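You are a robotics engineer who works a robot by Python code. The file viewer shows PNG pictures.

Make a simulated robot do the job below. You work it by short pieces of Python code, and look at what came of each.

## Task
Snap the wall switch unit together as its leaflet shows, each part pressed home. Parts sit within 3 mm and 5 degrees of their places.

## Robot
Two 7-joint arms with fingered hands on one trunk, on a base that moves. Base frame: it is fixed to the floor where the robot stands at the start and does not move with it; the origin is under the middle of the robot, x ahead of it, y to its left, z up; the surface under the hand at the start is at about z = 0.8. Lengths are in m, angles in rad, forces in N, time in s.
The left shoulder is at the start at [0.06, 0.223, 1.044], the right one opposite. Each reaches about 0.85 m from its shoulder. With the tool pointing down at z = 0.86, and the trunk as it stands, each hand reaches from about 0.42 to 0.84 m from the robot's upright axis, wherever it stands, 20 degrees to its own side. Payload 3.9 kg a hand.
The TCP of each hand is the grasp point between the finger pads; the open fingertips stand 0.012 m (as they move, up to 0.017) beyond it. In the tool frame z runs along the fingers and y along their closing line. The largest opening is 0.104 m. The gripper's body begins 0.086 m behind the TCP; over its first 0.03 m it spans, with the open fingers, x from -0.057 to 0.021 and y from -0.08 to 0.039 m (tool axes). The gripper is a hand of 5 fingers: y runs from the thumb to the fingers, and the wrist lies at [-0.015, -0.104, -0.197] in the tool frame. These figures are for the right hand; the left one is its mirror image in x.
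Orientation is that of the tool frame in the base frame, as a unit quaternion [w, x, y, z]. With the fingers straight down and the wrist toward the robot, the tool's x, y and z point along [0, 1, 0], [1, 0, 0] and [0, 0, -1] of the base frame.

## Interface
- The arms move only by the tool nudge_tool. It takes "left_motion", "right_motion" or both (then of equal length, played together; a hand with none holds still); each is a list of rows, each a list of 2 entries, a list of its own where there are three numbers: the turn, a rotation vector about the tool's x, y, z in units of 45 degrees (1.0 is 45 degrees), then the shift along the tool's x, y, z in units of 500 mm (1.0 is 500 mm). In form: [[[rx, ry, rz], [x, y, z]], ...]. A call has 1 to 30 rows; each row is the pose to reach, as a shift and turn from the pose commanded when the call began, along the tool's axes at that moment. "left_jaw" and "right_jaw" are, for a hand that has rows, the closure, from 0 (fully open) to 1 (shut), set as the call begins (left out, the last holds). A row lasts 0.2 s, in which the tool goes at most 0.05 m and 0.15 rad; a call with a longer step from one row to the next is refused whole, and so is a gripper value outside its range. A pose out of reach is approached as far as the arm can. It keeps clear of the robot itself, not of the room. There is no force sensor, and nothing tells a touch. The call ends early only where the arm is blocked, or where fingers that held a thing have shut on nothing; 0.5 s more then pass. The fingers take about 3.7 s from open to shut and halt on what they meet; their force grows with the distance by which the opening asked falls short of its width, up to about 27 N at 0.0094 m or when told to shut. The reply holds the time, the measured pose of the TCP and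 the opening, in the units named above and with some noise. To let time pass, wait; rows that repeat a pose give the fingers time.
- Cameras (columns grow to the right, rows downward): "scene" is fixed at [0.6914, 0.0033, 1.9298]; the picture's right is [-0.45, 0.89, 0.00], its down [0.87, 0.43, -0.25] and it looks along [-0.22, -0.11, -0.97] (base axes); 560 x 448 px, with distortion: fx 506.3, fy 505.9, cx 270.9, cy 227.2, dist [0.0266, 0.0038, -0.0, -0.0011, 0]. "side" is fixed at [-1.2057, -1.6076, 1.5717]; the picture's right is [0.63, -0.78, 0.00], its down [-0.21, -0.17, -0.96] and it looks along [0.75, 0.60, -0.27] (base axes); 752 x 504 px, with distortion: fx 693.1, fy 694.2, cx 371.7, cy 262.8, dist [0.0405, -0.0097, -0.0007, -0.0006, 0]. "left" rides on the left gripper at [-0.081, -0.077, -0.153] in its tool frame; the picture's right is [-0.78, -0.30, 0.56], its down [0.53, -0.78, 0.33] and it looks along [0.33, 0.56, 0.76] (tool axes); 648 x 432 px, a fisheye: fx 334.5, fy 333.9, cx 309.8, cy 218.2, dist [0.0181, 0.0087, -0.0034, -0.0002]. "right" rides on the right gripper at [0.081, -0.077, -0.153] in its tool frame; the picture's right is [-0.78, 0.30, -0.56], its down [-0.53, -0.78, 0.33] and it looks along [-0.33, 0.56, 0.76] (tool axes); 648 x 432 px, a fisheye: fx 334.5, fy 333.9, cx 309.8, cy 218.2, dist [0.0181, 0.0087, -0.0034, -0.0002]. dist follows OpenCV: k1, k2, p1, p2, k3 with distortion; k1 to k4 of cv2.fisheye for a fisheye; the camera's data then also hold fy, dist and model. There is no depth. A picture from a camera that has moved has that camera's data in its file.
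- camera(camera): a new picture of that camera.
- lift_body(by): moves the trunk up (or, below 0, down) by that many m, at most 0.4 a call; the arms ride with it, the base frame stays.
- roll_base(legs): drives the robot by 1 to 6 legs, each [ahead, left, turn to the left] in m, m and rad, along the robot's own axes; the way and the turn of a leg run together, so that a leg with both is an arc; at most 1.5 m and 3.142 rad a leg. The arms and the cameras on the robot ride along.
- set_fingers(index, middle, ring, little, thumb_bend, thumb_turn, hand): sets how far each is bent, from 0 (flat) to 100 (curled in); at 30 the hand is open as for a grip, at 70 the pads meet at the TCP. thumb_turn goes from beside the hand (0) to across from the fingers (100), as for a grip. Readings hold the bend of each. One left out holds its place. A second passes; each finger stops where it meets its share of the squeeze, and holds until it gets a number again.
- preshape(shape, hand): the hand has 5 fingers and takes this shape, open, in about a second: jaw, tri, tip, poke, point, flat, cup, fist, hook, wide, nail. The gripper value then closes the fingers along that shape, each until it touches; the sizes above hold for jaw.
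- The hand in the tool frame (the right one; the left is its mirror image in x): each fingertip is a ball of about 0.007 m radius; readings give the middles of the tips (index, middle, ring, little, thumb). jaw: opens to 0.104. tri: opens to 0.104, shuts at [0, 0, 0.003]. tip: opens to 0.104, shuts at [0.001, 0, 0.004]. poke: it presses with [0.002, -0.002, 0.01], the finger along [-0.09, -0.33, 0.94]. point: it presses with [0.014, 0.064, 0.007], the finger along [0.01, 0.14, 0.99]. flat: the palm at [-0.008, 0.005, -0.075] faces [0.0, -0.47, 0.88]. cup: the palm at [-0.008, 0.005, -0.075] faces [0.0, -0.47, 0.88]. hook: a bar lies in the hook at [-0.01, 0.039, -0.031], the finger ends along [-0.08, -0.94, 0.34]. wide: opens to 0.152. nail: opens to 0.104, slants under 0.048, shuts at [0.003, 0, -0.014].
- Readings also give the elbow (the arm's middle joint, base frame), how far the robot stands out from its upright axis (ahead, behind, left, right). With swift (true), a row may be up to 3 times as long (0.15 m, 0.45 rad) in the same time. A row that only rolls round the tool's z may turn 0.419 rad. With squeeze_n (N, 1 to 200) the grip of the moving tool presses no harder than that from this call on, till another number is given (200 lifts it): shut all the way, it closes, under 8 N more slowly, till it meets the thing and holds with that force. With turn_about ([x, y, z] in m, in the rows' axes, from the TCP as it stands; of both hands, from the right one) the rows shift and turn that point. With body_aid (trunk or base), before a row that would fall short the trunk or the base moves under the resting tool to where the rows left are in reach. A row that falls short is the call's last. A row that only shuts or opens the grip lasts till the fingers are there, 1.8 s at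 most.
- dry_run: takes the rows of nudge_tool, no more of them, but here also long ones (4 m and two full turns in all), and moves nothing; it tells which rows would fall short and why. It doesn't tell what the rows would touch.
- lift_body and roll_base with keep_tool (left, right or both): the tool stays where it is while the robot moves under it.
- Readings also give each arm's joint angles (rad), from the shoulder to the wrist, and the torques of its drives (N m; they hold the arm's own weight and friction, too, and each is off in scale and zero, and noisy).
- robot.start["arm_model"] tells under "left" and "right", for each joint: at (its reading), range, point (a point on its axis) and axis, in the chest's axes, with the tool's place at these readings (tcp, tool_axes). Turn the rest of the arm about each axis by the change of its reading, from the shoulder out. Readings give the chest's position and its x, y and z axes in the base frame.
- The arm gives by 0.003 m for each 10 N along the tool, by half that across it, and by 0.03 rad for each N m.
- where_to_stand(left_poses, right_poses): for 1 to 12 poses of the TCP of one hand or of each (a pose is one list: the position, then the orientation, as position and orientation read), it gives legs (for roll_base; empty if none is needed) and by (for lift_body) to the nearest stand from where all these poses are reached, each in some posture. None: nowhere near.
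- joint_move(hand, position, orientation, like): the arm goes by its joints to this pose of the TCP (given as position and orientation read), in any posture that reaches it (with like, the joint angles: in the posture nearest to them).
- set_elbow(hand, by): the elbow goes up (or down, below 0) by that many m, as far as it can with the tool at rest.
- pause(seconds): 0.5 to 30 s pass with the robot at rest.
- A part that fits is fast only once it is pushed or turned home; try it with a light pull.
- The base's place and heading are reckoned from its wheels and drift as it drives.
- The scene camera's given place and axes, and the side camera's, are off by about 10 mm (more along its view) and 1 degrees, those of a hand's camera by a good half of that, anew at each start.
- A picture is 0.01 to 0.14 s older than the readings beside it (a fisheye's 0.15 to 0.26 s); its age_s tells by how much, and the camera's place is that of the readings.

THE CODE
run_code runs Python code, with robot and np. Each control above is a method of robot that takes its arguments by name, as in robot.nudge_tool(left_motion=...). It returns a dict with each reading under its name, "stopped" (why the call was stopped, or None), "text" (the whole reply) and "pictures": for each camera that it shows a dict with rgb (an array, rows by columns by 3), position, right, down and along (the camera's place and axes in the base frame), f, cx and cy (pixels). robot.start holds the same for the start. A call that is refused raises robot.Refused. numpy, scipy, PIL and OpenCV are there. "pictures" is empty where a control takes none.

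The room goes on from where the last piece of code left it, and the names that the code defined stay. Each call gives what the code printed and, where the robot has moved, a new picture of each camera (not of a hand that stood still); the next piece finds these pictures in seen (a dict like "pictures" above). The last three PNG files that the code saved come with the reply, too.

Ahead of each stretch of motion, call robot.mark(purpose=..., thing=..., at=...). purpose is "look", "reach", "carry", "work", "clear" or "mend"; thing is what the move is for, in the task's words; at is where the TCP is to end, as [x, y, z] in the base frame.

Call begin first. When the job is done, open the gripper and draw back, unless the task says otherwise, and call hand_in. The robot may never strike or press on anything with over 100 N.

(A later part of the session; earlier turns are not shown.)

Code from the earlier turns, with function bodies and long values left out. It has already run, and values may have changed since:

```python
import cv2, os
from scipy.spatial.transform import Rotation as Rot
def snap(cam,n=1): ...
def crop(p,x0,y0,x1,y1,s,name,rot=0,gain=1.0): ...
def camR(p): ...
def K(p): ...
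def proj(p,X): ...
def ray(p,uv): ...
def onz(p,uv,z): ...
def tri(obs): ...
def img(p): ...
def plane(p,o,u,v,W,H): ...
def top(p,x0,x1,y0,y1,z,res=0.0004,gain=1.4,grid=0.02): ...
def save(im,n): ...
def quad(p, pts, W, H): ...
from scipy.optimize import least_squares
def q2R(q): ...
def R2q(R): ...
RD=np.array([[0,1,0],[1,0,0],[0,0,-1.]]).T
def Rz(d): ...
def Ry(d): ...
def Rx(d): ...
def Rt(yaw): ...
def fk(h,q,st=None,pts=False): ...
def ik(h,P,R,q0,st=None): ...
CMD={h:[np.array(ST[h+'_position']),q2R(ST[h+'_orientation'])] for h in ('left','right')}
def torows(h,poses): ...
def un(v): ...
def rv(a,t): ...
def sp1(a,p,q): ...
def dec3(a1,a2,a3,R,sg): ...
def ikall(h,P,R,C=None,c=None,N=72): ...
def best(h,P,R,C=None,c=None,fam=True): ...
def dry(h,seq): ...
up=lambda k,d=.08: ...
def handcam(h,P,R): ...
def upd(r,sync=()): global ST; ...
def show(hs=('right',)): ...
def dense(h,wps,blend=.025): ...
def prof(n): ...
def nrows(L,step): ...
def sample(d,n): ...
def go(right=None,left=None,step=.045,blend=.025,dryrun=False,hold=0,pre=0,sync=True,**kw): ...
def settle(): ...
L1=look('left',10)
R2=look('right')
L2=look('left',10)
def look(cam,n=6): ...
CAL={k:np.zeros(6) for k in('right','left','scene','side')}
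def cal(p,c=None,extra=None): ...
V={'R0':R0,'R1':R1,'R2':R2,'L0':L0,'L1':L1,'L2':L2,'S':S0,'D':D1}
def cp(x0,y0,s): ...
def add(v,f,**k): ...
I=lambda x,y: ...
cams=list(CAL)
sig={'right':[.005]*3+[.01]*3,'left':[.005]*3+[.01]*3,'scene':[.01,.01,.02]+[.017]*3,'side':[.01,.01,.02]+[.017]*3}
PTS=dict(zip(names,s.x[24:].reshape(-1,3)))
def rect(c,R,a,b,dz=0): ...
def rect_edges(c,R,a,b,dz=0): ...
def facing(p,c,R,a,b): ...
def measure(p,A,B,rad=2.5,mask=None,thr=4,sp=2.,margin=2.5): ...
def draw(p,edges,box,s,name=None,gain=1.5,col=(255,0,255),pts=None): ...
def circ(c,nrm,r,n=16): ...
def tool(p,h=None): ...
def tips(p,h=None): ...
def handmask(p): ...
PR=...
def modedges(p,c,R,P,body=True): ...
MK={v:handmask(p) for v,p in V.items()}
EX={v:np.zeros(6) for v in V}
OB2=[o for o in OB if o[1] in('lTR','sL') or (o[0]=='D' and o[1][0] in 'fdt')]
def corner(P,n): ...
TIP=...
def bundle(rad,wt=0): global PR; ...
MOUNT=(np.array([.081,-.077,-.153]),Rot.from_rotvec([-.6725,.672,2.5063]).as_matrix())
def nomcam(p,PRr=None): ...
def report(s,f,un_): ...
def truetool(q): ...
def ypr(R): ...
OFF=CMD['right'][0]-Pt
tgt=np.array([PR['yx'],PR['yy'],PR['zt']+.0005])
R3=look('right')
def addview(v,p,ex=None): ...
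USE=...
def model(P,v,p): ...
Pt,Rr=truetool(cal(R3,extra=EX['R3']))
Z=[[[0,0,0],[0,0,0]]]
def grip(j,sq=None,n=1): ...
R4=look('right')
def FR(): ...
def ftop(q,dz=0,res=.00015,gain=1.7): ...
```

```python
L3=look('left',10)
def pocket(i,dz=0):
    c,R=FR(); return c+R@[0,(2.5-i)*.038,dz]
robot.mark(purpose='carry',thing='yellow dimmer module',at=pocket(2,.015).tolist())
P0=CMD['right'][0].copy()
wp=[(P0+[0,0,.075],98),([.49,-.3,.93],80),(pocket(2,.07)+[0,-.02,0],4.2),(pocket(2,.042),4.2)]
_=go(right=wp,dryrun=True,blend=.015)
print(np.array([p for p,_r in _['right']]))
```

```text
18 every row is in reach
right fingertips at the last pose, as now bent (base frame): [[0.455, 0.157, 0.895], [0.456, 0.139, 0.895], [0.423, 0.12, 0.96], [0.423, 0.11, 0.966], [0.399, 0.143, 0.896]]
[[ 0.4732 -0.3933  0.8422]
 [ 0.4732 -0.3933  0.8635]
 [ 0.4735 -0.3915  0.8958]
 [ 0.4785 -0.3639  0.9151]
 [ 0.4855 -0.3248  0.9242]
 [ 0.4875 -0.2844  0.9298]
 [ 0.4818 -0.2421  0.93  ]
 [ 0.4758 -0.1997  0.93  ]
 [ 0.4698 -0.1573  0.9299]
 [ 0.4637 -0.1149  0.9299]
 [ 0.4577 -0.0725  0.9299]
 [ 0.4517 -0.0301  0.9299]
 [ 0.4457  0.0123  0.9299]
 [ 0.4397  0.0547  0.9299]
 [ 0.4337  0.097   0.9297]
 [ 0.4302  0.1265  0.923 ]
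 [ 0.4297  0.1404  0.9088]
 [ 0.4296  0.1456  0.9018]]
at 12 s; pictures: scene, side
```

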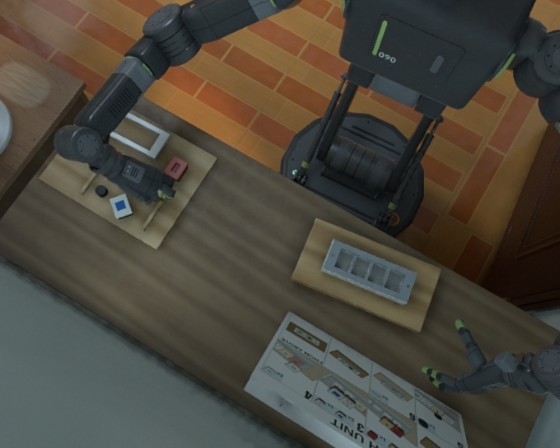

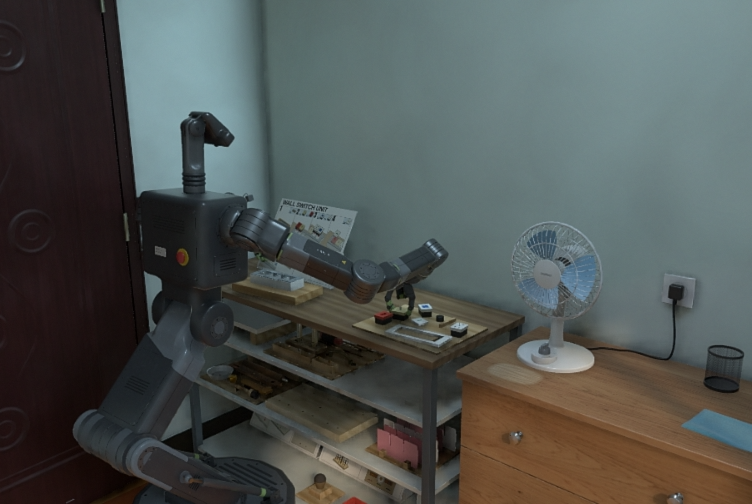

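```python
go(right=wp,blend=.015,step=.04,sync=False); settle(); show()
R5=look('right');L5=look('left',10)
crop(R5,120,120,480,420,4,'a.png',0,1.6)
crop(L5,380,170,640,410,5,'b.png',0,1.8)
```

```text
t 17.3 stopped None
right [0.4291 0.1454 0.8994] err mm [-0.5 -0.2 -2.4] rot err deg [-0.24 -0.09  0.1 ] w 0.0402 
 q [1.302, -0.075, -1.436, 1.648, 0.599, -1.726, 1.484] elbow [0.3353, -0.1792, 1.0513] 
 tq [14.23, -2.14, 6.25, 1.8, -0.6, 0.12, -0.01] bend [54.0, 54.0, 100.0, 100.0, 55.0, 100.0] 
 tips [[0.0085, 0.0287, 0.0042], [-0.0086, 0.028, 0.0041], [-0.0247, -0.0048, -0.0651], [-0.0369, -0.0059, -0.0705], [0.0, -0.0289, 0.0026]]
t 17.8 stopped None
right [0.4291 0.1455 0.8993] err mm [-0.5 -0.1 -2.5] rot err deg [-0.24 -0.09  0.1 ] w 0.0402 
 q [1.302, -0.075, -1.436, 1.648, 0.599, -1.726, 1.484] elbow [0.3353, -0.1792, 1.0513] 
 tq [14.7, -3.19, 6.04, 1.55, -0.6, 0.1, 0.04] bend [54.0, 54.0, 100.0, 100.0, 55.0, 100.0] 
 tips [[0.0085, 0.0287, 0.0042], [-0.0086, 0.028, 0.0041], [-0.0247, -0.0048, -0.0651], [-0.0369, -0.0059, -0.0705], [0.0, -0.0289, 0.0026]]
at 18 s; pictures: scene, right, side, a.png, b.png
```

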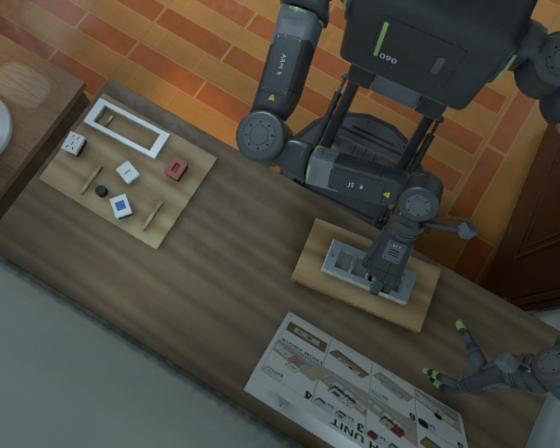

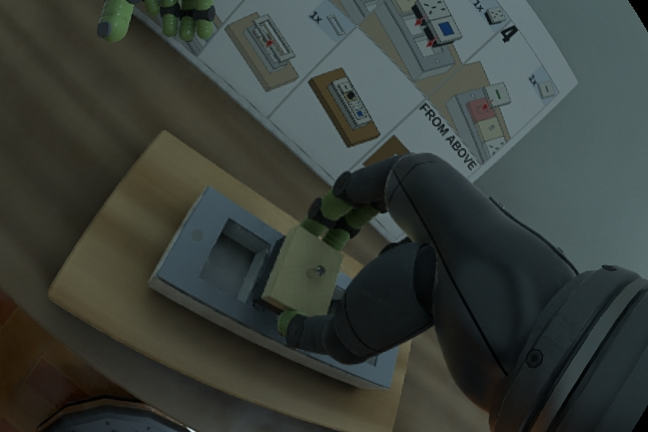

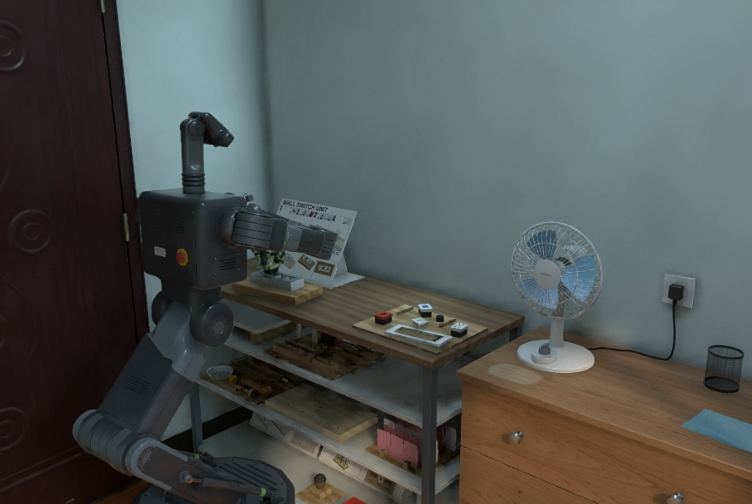

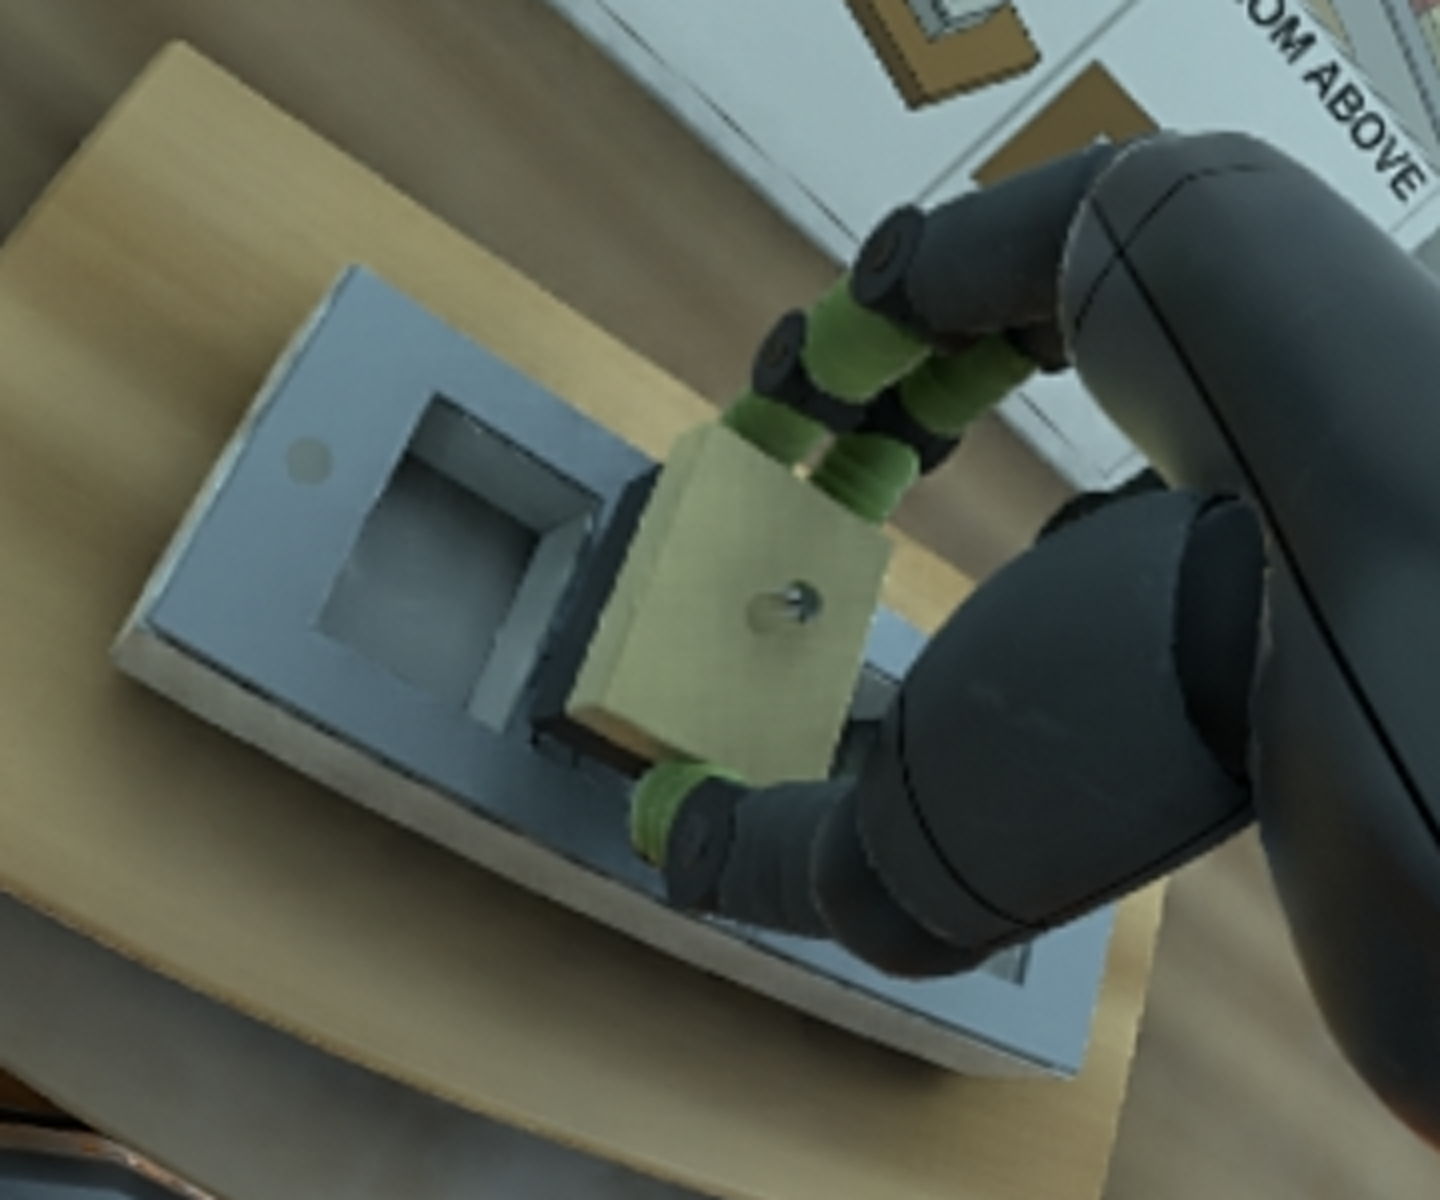

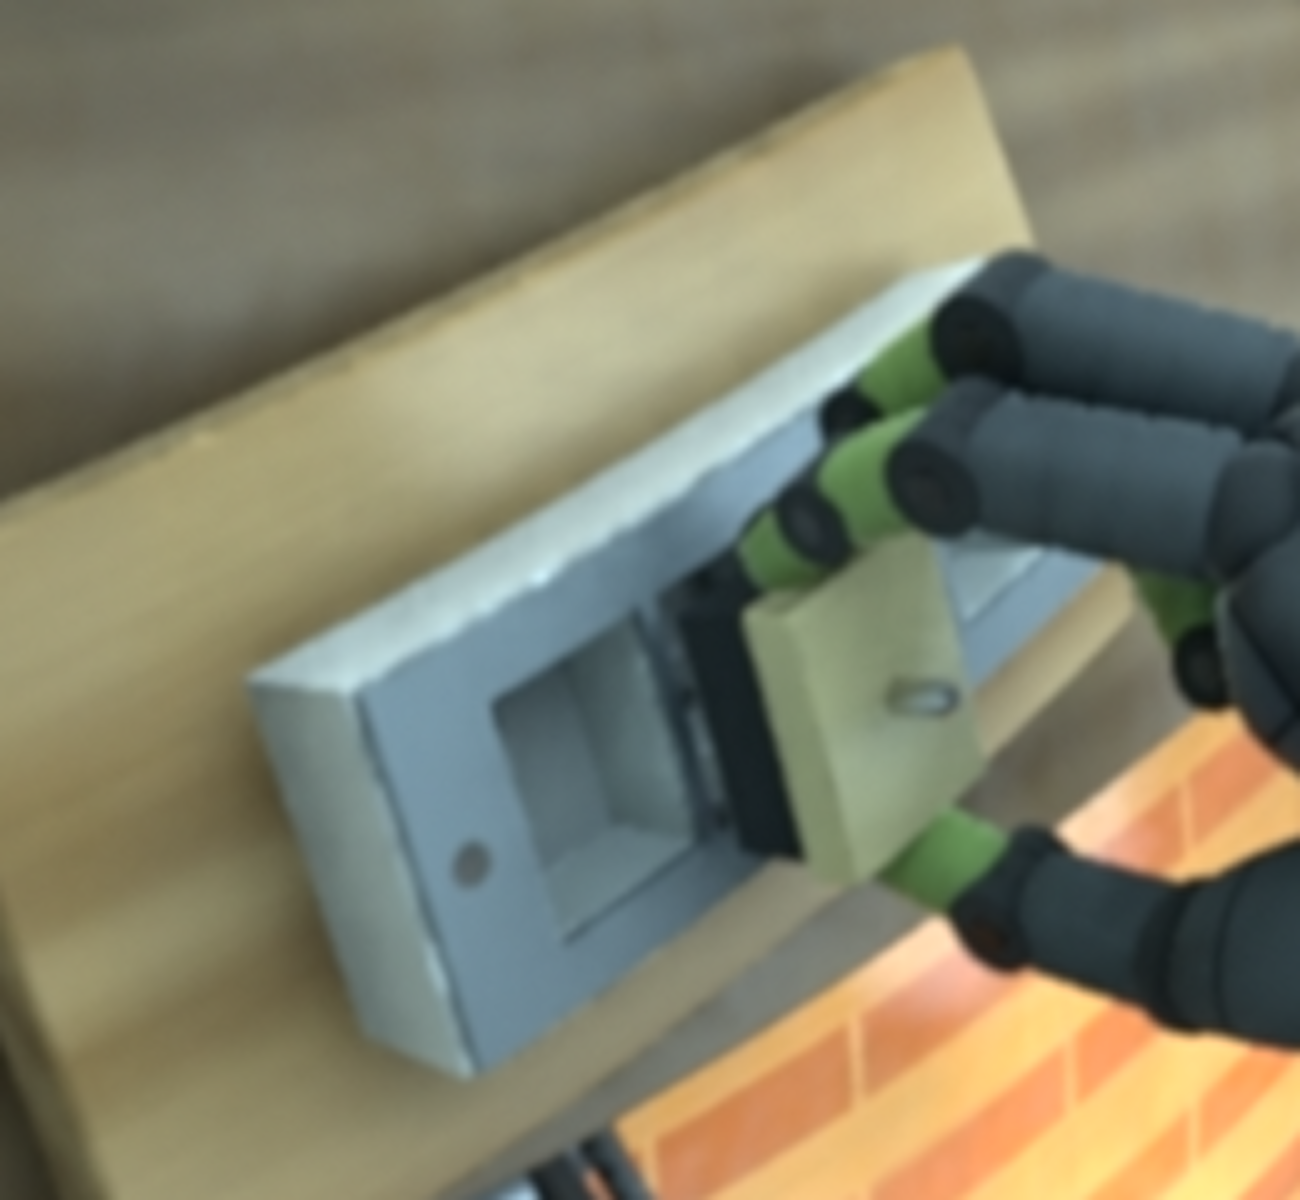

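```python
S3=look('scene',10); D3=look('side',10)
def hullmask(q,X,m=None,dil=3):
    H,W=q['rgb'].shape[:2]; k=np.zeros((H,W),np.uint8)
    cv2.fillConvexPoly(k,cv2.convexHull(proj(q,X).astype(np.int32)),1)
    if dil: k=cv2.dilate(k,np.ones((2*dil+1,)*2,np.uint8))
    return k if m is None else (m|k)
cube=np.array([[i,j,k] for i in(-1,1) for j in(-1,1) for k in(-1,1)])*.75
def rhmask(q,m=None):
    P,R=tool(q,'right'); T_=np.array(q['st']['right_fingertips'])
    segs=[(T_[0],[.014,.055,-.035],.011),([.014,.055,-.035],[.012,.025,-.09],.014),(T_[1],[-.008,.058,-.04],.011),([-.008,.058,-.04],[-.01,.025,-.09],.014),(T_[4],T_[4]*[1,1,0]+[0,-.008,-.04],.012),(T_[4]*[1,1,0]+[0,-.008,-.04],[0,-.04,-.11],.02),([-.02,.01,-.085],[-.015,-.1,-.19],.05)]
    for a,b,r in segs: m=hullmask(q,P+np.vstack([a+cube*r*.85,b+cube*r])@R.T,m,1)
    return m
PR.update(pp=.0382,pl=.0443,pw=.0343)
def frame_edges(P,p,pockets=(1,2,3,4),near=True):
    c=np.array([P['fx'],P['fy'],P['fz']]);R=Rz(P['fa']); fc=facing(p,c,R,P['fw'],P['fl'])
    E=rect_edges(c,R,P['fw'],P['fl'],-.0004)+rect_edges(c,R,P['fw'],P['fl'],P['dz']-P['fz']); U=[f<-.01 for f in fc]+[near and f>.15 for f in fc]
    for i in (1,2,3,4):
        E+=rect_edges(c+R@[0,(2.5-i)*P['pp'],0],R,P['pl'],P['pw']); U+=[near and i in pockets]*4
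    c=np.array([P['fx'],P['fy'],P['dz']-.001]); E+=rect_edges(c,R,P['dw'],P['dl']); U+=[f<0 for f in facing(p,c,R,P['dw'],P['dl'])]
    return E,U
def model(P,v,p):
    E=[];U=[]
    for k in 'rybs':
        if v not in USE[k]: continue
        c=np.array([P[k+'x'],P[k+'y'],P['zt']]);R=Rz(P[k+'a'])
        e,u=modedges(p,c,R,P)
        if v[0]=='S': u=[f<0 for f in facing(p,c,R,P['ml'],P['mw'])]+[False]*8
        E+=e;U+=u
        if k=='b': E+=rect_edges(c,R,P['sq'],P['sq']);U+=[True]*4
    if v in USE['f']:
        e,u=frame_edges(P,p,near=np.linalg.norm(p['position']-[.43,.125,.86])<.45);E+=e;U+=u
    if v in USE['t']:
        k='t';c=np.array([P[k+'x'],P[k+'y'],P[k+'z']]);R=Rz(P[k+'a'])
        E+=rect_edges(c,R,P[k+'w'],P[k+'l']); U+=[f<0 for f in facing(p,c,R,P[k+'w'],P[k+'l'])]
    return E,U
def boxpts(c,R,a,b,h): return np.vstack([rect(c,R,a,b),rect(c,R,a,b,-h)])
for v in('R2','R3'): V.pop(v)
addview('R4',R4); addview('R5',R5); V['L2']=L3; EX['L2']*=0; V['S3']=S3; MK['S3']=None; EX['S3']=np.zeros(6)
for k in 'rbtf': USE[k].add('R4')
for k in 'rbst': USE[k].add('S3')
USE['f'].add('R5'); OB2=[o for o in OB2 if o[0] not in('R2','L2')]+[('R5','lTR',np.array([578.5,84])),('R4','lTR',np.array([637.5,113.5])),('R5','sL',np.array(cp(120,120,4)(308,461))),('L2','sL',np.array(cp(380,170,5)(471,864)))]
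TIP=[(('R1' if v=='R2' else v),i,uv) for v,i,uv in TIP]
P,R=tool(R5); MK['R5']=hullmask(cal(R5),boxpts(P,R@RD.T,.048,.038,.03),MK['R5'])
P,R=tool(R4); MK['R4']=hullmask(cal(R4),boxpts(P,R@RD.T,.048,.038,.03),MK['R4'])
EXS=[.0008]*3+[.003]*3
bundle(5,.5);bundle(2.5,.5);report(*bundle(1.5,.5))
for v,box,n in(('R5',(30,110,440,432),'a.png'),('L2',(330,150,648,432),'b.png')):
    q=cal(V[v],extra=EX[v]);E,U=model(PR,v,q); draw(q,[e for e,u in zip(E,U) if u],box,3.6,n)
```

```text
R0 293 med 0.13 {42: -0.7}
R1 299 med 0.13 {}
L0 95 med 0.18 {6: -0.4, 18: 0.7, 20: -0.8}
L1 486 med 0.14 {0: 1.2, 10: 1.1, 12: -1.1, 22: -0.3, 25: 0.3}
L2 442 med 0.1 {1: 0.5, 2: -1.2}
S 289 med 0.1 {2: 0.3}
R4 424 med 0.15 {6: 0.9, 26: -0.4, 27: -0.4}
R5 199 med 0.22 {5: -0.4, 9: 0.4, 21: 0.8, 22: 0.4, 26: -0.3}
S3 133 med 0.11 {2: 0.3}
tips [[-0.7, -1.2], [-1.3, 0.1], [-0.7, 1.0], [0.1, -0.2], [0.6, 0.8], [0.9, 0.2]]
cost 138.54470806687746
right [ 0.0005  0.0007 -0.0015 -0.0021  0.0021  0.007 ] [0.0006 0.0007 0.0012 0.0022 0.0022 0.0022]
left [ 0.0001  0.0005  0.006  -0.0072 -0.0041 -0.0028] [0.0012 0.0012 0.0014 0.0024 0.0025 0.0028]
scene [-0.0041  0.0012 -0.0102 -0.0024  0.0148 -0.0098] [0.0037 0.0036 0.0025 0.0031 0.003  0.002 ]
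side [ 0.0025  0.0012 -0.0068  0.0024  0.0064  0.0072] [0.0089 0.0091 0.0093 0.004  0.0039 0.004 ]
R0 [ 0.0002 -0.      0.0003 -0.0004  0.001   0.0018]
R1 [ 0.0001 -0.0001  0.0003  0.0001  0.0013  0.0008]
L0 [ 0.0002  0.0004  0.0007  0.0009  0.0006 -0.0006]
L1 [-0.0001 -0.     -0.     -0.0014 -0.0003  0.0025]
L2 [-0.0002 -0.0003 -0.0005 -0.0002 -0.0007 -0.0022]
R4 [-0.0004 -0.0003 -0.0001  0.0011  0.0009  0.0025]
R5 [ 0.0003  0.0003 -0.0006 -0.0006 -0.0022 -0.0042]
zt=0.8358(0.0011) ml=0.0465(0.0002) mw=0.0367(0.0001) mt=0.0096(0.0002) bl=0.0878(0.0458) bw=0.1642(0.0330) mh=-0.0107(0.0383) rx=0.4090(0.0008) ry=-0.3716(0.0007) ra=-3.4209(0.2783) yx=0.4710(0.0008) yy=-0.3931(0.0007) ya=97.4877(0.4020) bx=0.5449(0.0009) by=-0.4365(0.0007) ba=48.4400(0.2715) sx=0.4629(0.0011) sy=-0.6034(0.0012) sa=1.5675(1.1197) sq=0.0208(0.0001) fx=0.4310(0.0010) fy=0.1247(0.0009) fa=4.1389(0.1341) fz=0.8651(0.0011) fl=0.1927(0.0006) fw=0.0688(0.0003) pp=0.0375(0.0001) pl=0.0447(0.0002) pw=0.0375(0.0001) dx=0.4341(0.0047) dy=0.1277(0.0048) da=3.6900(0.8397) dz=0.8300(0.0011) dl=0.3003(0.0008) dw=0.1503(0.0005) tx=0.4523(0.0010) ty=-0.4782(0.0009) ta=-3.9425(0.1341) tz=0.8059(0.0012) tl=0.3290(0.0011) tw=0.2584(0.0008)
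at 18 s; pictures: a.png, b.png
```

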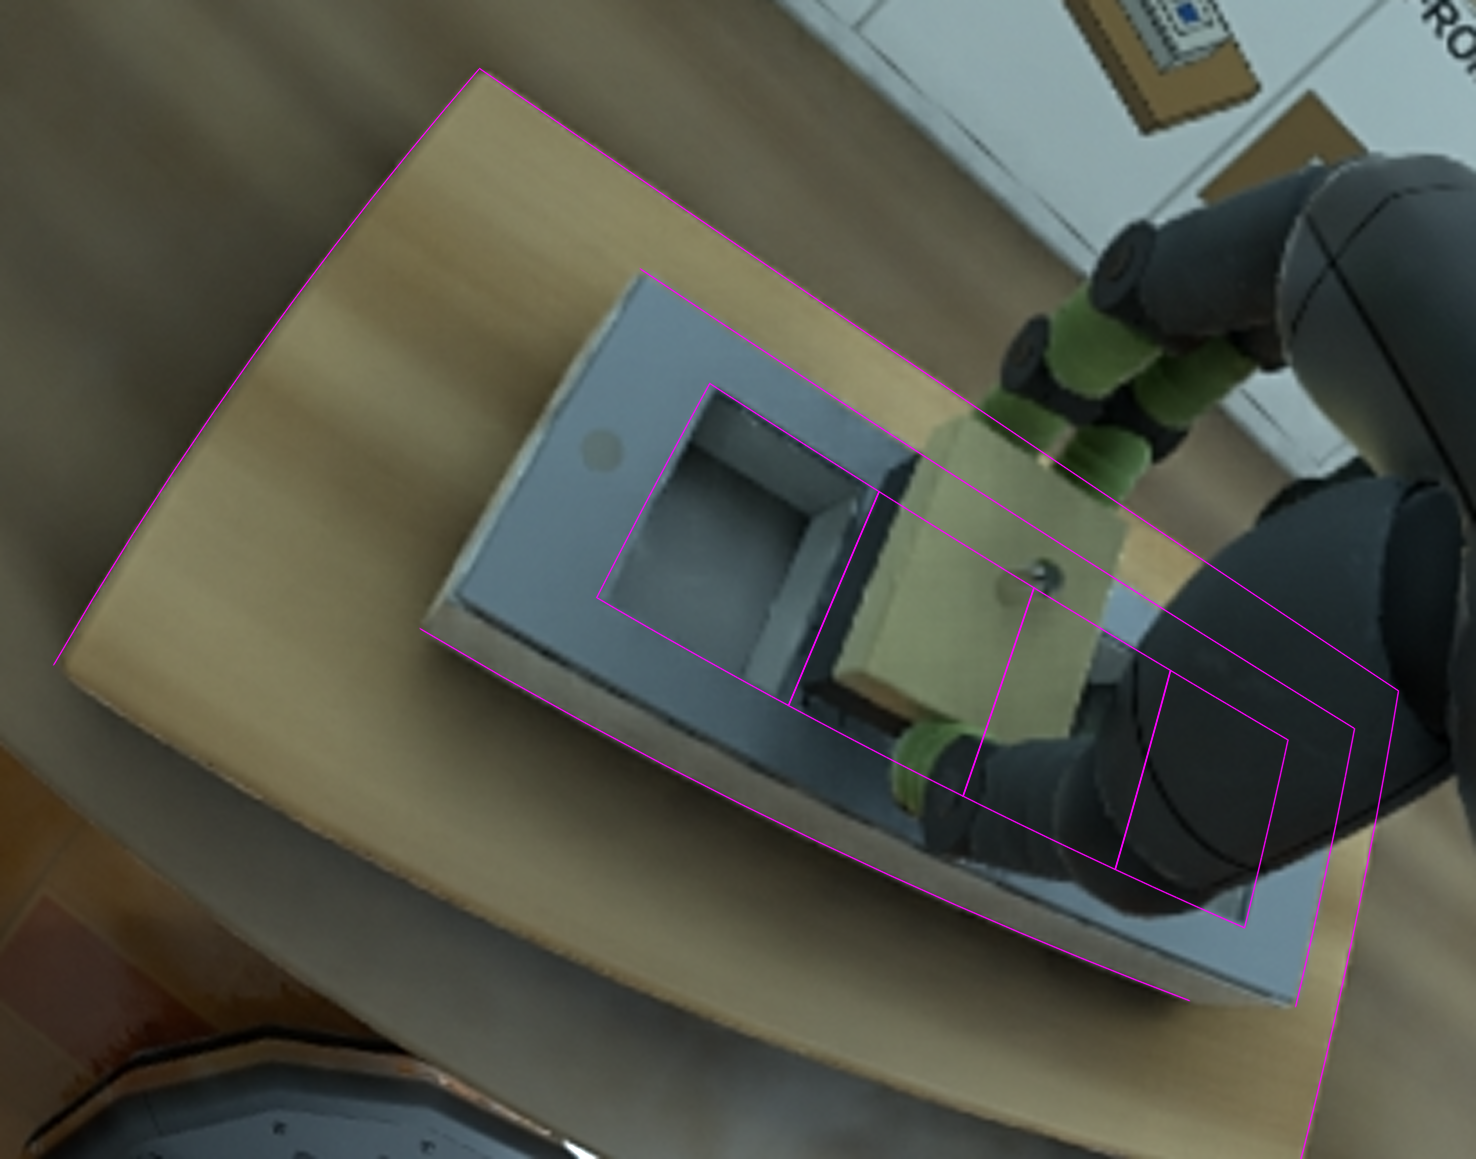

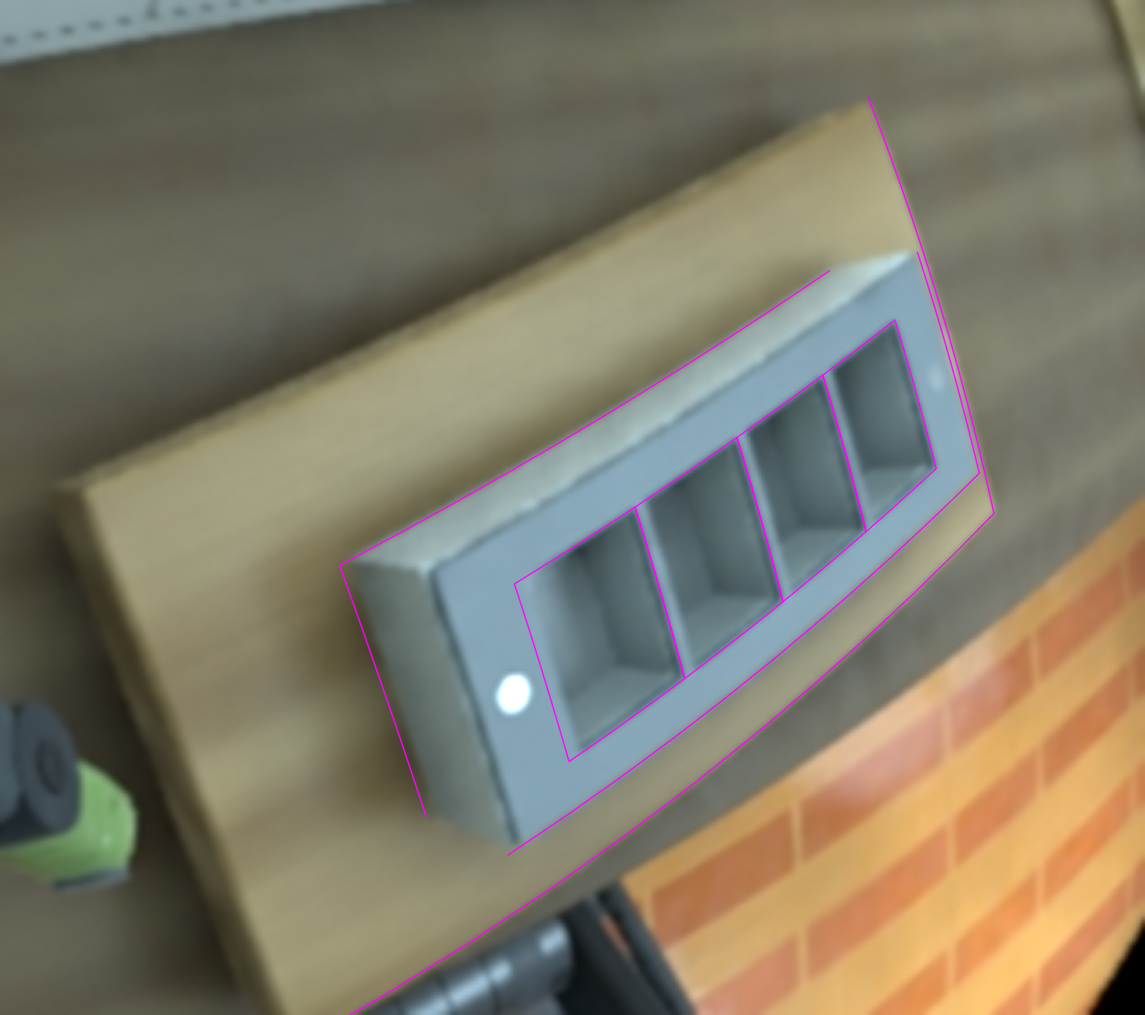

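```python
PRI=dict(pp=(.038,.0002),pl=(.044,.0003),pw=(.034,.0003),bl=(.0425,.0005),bw=(.0325,.0005),mh=(.028,.001),fl=(.192,.0005),fw=(.070,.0004),dl=(.3,.0005),dw=(.15,.0005),sc=(.087,.001))
PR.update({k:v[0] for k,v in PRI.items()})
for k in('dx','dy','da'): PR.pop(k,None)
def corner(P,n):
    c=np.array([P['fx'],P['fy'],P['fz']]);R=Rz(P['fa']); k=n[0]
    if k=='s': return c+R@[0,P['sc']*(1 if n[1]=='L' else -1),0.0002]
    j=['FL','NL','NR','FR'].index(n[1:])
    if k in '1234': return rect(c+R@[0,(2.5-int(k))*P['pp'],0],R,P['pl'],P['pw'])[j]
    if k=='f': return rect(c,R,P['fw'],P['fl'],-.0004)[j]
    if k=='g': return rect(c,R,P['fw'],P['fl'],P['dz']-P['fz'])[j]
    if k=='d': return rect(c,R,P['dw'],P['dl'],P['dz']-P['fz'])[j]
    return rect([P['tx'],P['ty'],P['tz']],Rz(P['ta']),P['tw'],P['tl'])[j]
OB=[]
add('R5',cp(120,120,4),**{'1FL':(438,393),'1FR':(606,499),'1NL':(314,626),'1NR':(503,733),'4NR':(1025,984),'sL_':(308,461),'fFL':(356,262),'fNL':(144,623),'fNR':(1080,1075),'gNL':(110,661)})
add('L2',cp(380,170,5),**{'1FL':(492,702),'1FR':(640,606),'1NL':(565,947),'1NR':(700,840),'sL_':(471,864),'fFL':(355,692),'fNL':(472,1080),'gFL':(246,683)})
add('L2',cp(330,150,3.6),**{'sR_':(936,377),'4FR':(894,321),'4NR':(935,469)})
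add('L1',cp(100,0,2.8),**{'sL_':(861,1161),'sR_':(1334,833),'4FR':(1268,800),'4NR':(1344,914),'fFL':(779,1079),'fFR':(1289,725),'fNR':(1412,901)})
OB2=[o for o in OB2 if o[1]!='sL']+OB
def bundle(rad,wt=.5):
    global PR
    M=[]; pk=list(PR); hv=[v for v in V if v[0] in 'RL']
    for v,p in V.items():
        if v=='D' or (rad==0 and v in('R5','L1','L2','L0')): continue
        q=cal(p,extra=EX[v]); E,U=model(PR,v,q)
        for i,(e,u) in enumerate(zip(E,U)):
            m=measure(q,*e,rad=rad or 1.5,mask=MK[v]) if u else None
            if m: M.append((v,i,m))
    MV={v:[np.concatenate(a) for a in zip(*[(np.full(len(m[0]),i),m[0],m[1],m[2],np.full(len(m[0]),1/np.sqrt(max(1,len(m[0])/2)))) for w,i,m in M if w==v])] for v in V}
    x0=np.r_[np.concatenate([CAL[k] for k in cams]),np.concatenate([EX[v] for v in hv]),[PR[k] for k in pk],PTS['lTR']]
    def un_(x): return {k:x[6*i:6*i+6] for i,k in enumerate(cams)},{v:x[24+6*i:30+6*i] for i,v in enumerate(hv)},dict(zip(pk,x[24+6*len(hv):-3])),{'lTR':x[-3:]}
    def f(x,rep=False):
        C,Ex,P,Q=un_(x); r=[];VV={}
        for v,p in V.items():
            q=VV[v]=cal(p,C[p['cam']],Ex.get(v))
            if not MV[v]: continue
            E=np.array(model(P,v,q)[0]); i,t,uv,n,w=MV[v]
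            d=((proj(q,E[i,0]+t[:,None]*(E[i,1]-E[i,0]))-uv)*n).sum(1)
            if rep: print(v,len(d),'med',np.median(abs(d)).round(2),{int(j):round(float(np.median(d[i==j])),1) for j in set(i) if abs(np.median(d[i==j]))>.3})
            d=d/.3; r.append(np.sign(d)*np.sqrt(np.log1p(d*d/2)*2)*w)
        pp=[(proj(VV[v],Q[n] if n in Q else corner(P,n))-uv) for v,n,uv in OB2]; r+=[a/.5 for a in pp]
        if rep: print([(o[0],o[1],a.round(1).tolist()) for o,a in zip(OB2,pp) if abs(a).max()>.5])
        tt=[proj(cal(nomcam(V[v]),C['right']),tips(V[v])[i])-uv for v,i,uv in TIP]
        r+=[t*wt for t in tt]+[[(P[k]-a)/b for k,(a,b) in PRI.items()]]
        r+=[C[k]/sig[k] for k in cams]+[Ex[v]/EXS for v in hv]+[(x-x0)*.3]
        return np.concatenate(r)
    s=least_squares(f,x0,x_scale='jac',max_nfev=15); C,Ex,PR,Q=un_(s.x); CAL.update(C);EX.update(Ex);PTS.update(Q)
    return s,f,un_
bundle(0);bundle(1.25);report(*bundle(1.25))
for v,box,n in(('R5',(30,110,440,432),'a.png'),('L2',(330,150,648,432),'b.png')):
    q=cal(V[v],extra=EX[v]);E,U=model(PR,v,q); draw(q,[e for e,u in zip(E,U) if u],box,3.6,n)
```

```text
R0 305 med 0.13 {}
R1 339 med 0.12 {}
L0 96 med 0.23 {6: -0.5, 20: -0.4}
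L1 525 med 0.24 {0: -0.5, 2: 0.3, 8: 0.8, 12: 0.9, 14: -0.5, 21: -0.4}
L2 450 med 0.29 {1: 0.5, 4: -0.7, 7: -0.5, 8: -0.7, 11: -0.4, 12: -0.5, 15: -0.3, 21: -0.4, 26: -0.3}
S 290 med 0.12 {2: 0.4}
R4 470 med 0.18 {0: 0.9, 2: -0.9, 26: -0.4, 27: -0.5}
R5 228 med 0.21 {3: 0.5, 5: -0.5}
S3 133 med 0.12 {2: 0.5}
[('S', 'lTR', [-0.1, -0.9]), ('R5', 'lTR', [-0.8, -0.7]), ('R5', '1FL', [-0.7, -0.8]), ('R5', '1NR', [0.7, 0.8]), ('R5', '4NR', [-0.9, 0.8]), ('R5', 'fFL', [-0.0, -0.5]), ('L2', '1FL', [-1.5, -0.2]), ('L2', '1FR', [-1.4, -0.2]), ('L2', '1NL', [-1.3, -0.2]), ('L2', 'sL_', [-0.8, 0.0]), ('L2', 'fFL', [-0.9, 0.1]), ('L2', 'gFL', [-1.3, -1.0]), ('L2', '4NR', [-0.0, -0.6]), ('L1', 'sL_', [0.6, -0.1]), ('L1', '4FR', [-0.8, -0.5]), ('L1', '4NR', [0.2, 0.7]), ('L1', 'fFL', [0.6, 0.5]), ('L1', 'fFR', [1.2, -0.1]), ('L1', 'fNR', [1.0, 0.6])]
cost 151.0684742547202
right [-0.0001  0.0004 -0.0023 -0.0033  0.0057  0.0067] [0.0006 0.0007 0.0011 0.0023 0.0021 0.0022]
left [-0.0043  0.0025  0.0054 -0.0011  0.0061 -0.007 ] [0.0011 0.0012 0.0013 0.0026 0.0025 0.0028]
scene [-0.0035 -0.0065 -0.0099 -0.0085  0.0138 -0.0085] [0.0032 0.0038 0.0021 0.0032 0.0026 0.0021]
side [ 0.0038  0.0015 -0.0042  0.0028  0.006   0.0063] [0.0083 0.0087 0.0076 0.0038 0.0036 0.0031]
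R0 [ 0.0001 -0.0001  0.0003 -0.0004  0.0013  0.0012]
R1 [ 0.0001 -0.0001  0.0003 -0.0003  0.0013  0.001 ]
L0 [ 0.0005 -0.0002  0.0002  0.0007  0.0009  0.0017]
L1 [ 0.0002  0.0005  0.0005 -0.0005 -0.     -0.0003]
L2 [-0.0008 -0.0003 -0.0005 -0.0003 -0.0003 -0.002 ]
R4 [-0.0001 -0.0005 -0.0004  0.0013  0.0003  0.0015]
R5 [ 0.0005  0.0004 -0.0004 -0.     -0.0003 -0.0028]
zt=0.8373(0.0011) ml=0.0464(0.0002) mw=0.0367(0.0002) mt=0.0096(0.0002) bl=0.0426(0.0004) bw=0.0322(0.0004) mh=0.0271(0.0004) rx=0.4087(0.0008) ry=-0.3719(0.0006) ra=-3.3849(0.3340) yx=0.4705(0.0008) yy=-0.3935(0.0006) ya=97.4018(0.4507) bx=0.5444(0.0009) by=-0.4369(0.0007) ba=48.5355(0.3104) sx=0.4624(0.0012) sy=-0.6031(0.0011) sa=1.1695(1.3035) sq=0.0208(0.0001) fx=0.4313(0.0009) fy=0.1239(0.0009) fa=4.1410(0.1389) fz=0.8661(0.0011) fl=0.1917(0.0003) fw=0.0690(0.0002) pp=0.0380(0.0001) pl=0.0445(0.0001) pw=0.0340(0.0001) dz=0.8316(0.0011) dl=0.3002(0.0004) dw=0.1501(0.0003) tx=0.4522(0.0010) ty=-0.4783(0.0008) ta=-4.0162(0.1418) tz=0.8071(0.0012) tl=0.3281(0.0010) tw=0.2585(0.0008) sc=0.0862(0.0002)
at 18 s; pictures: a.png, b.png
```

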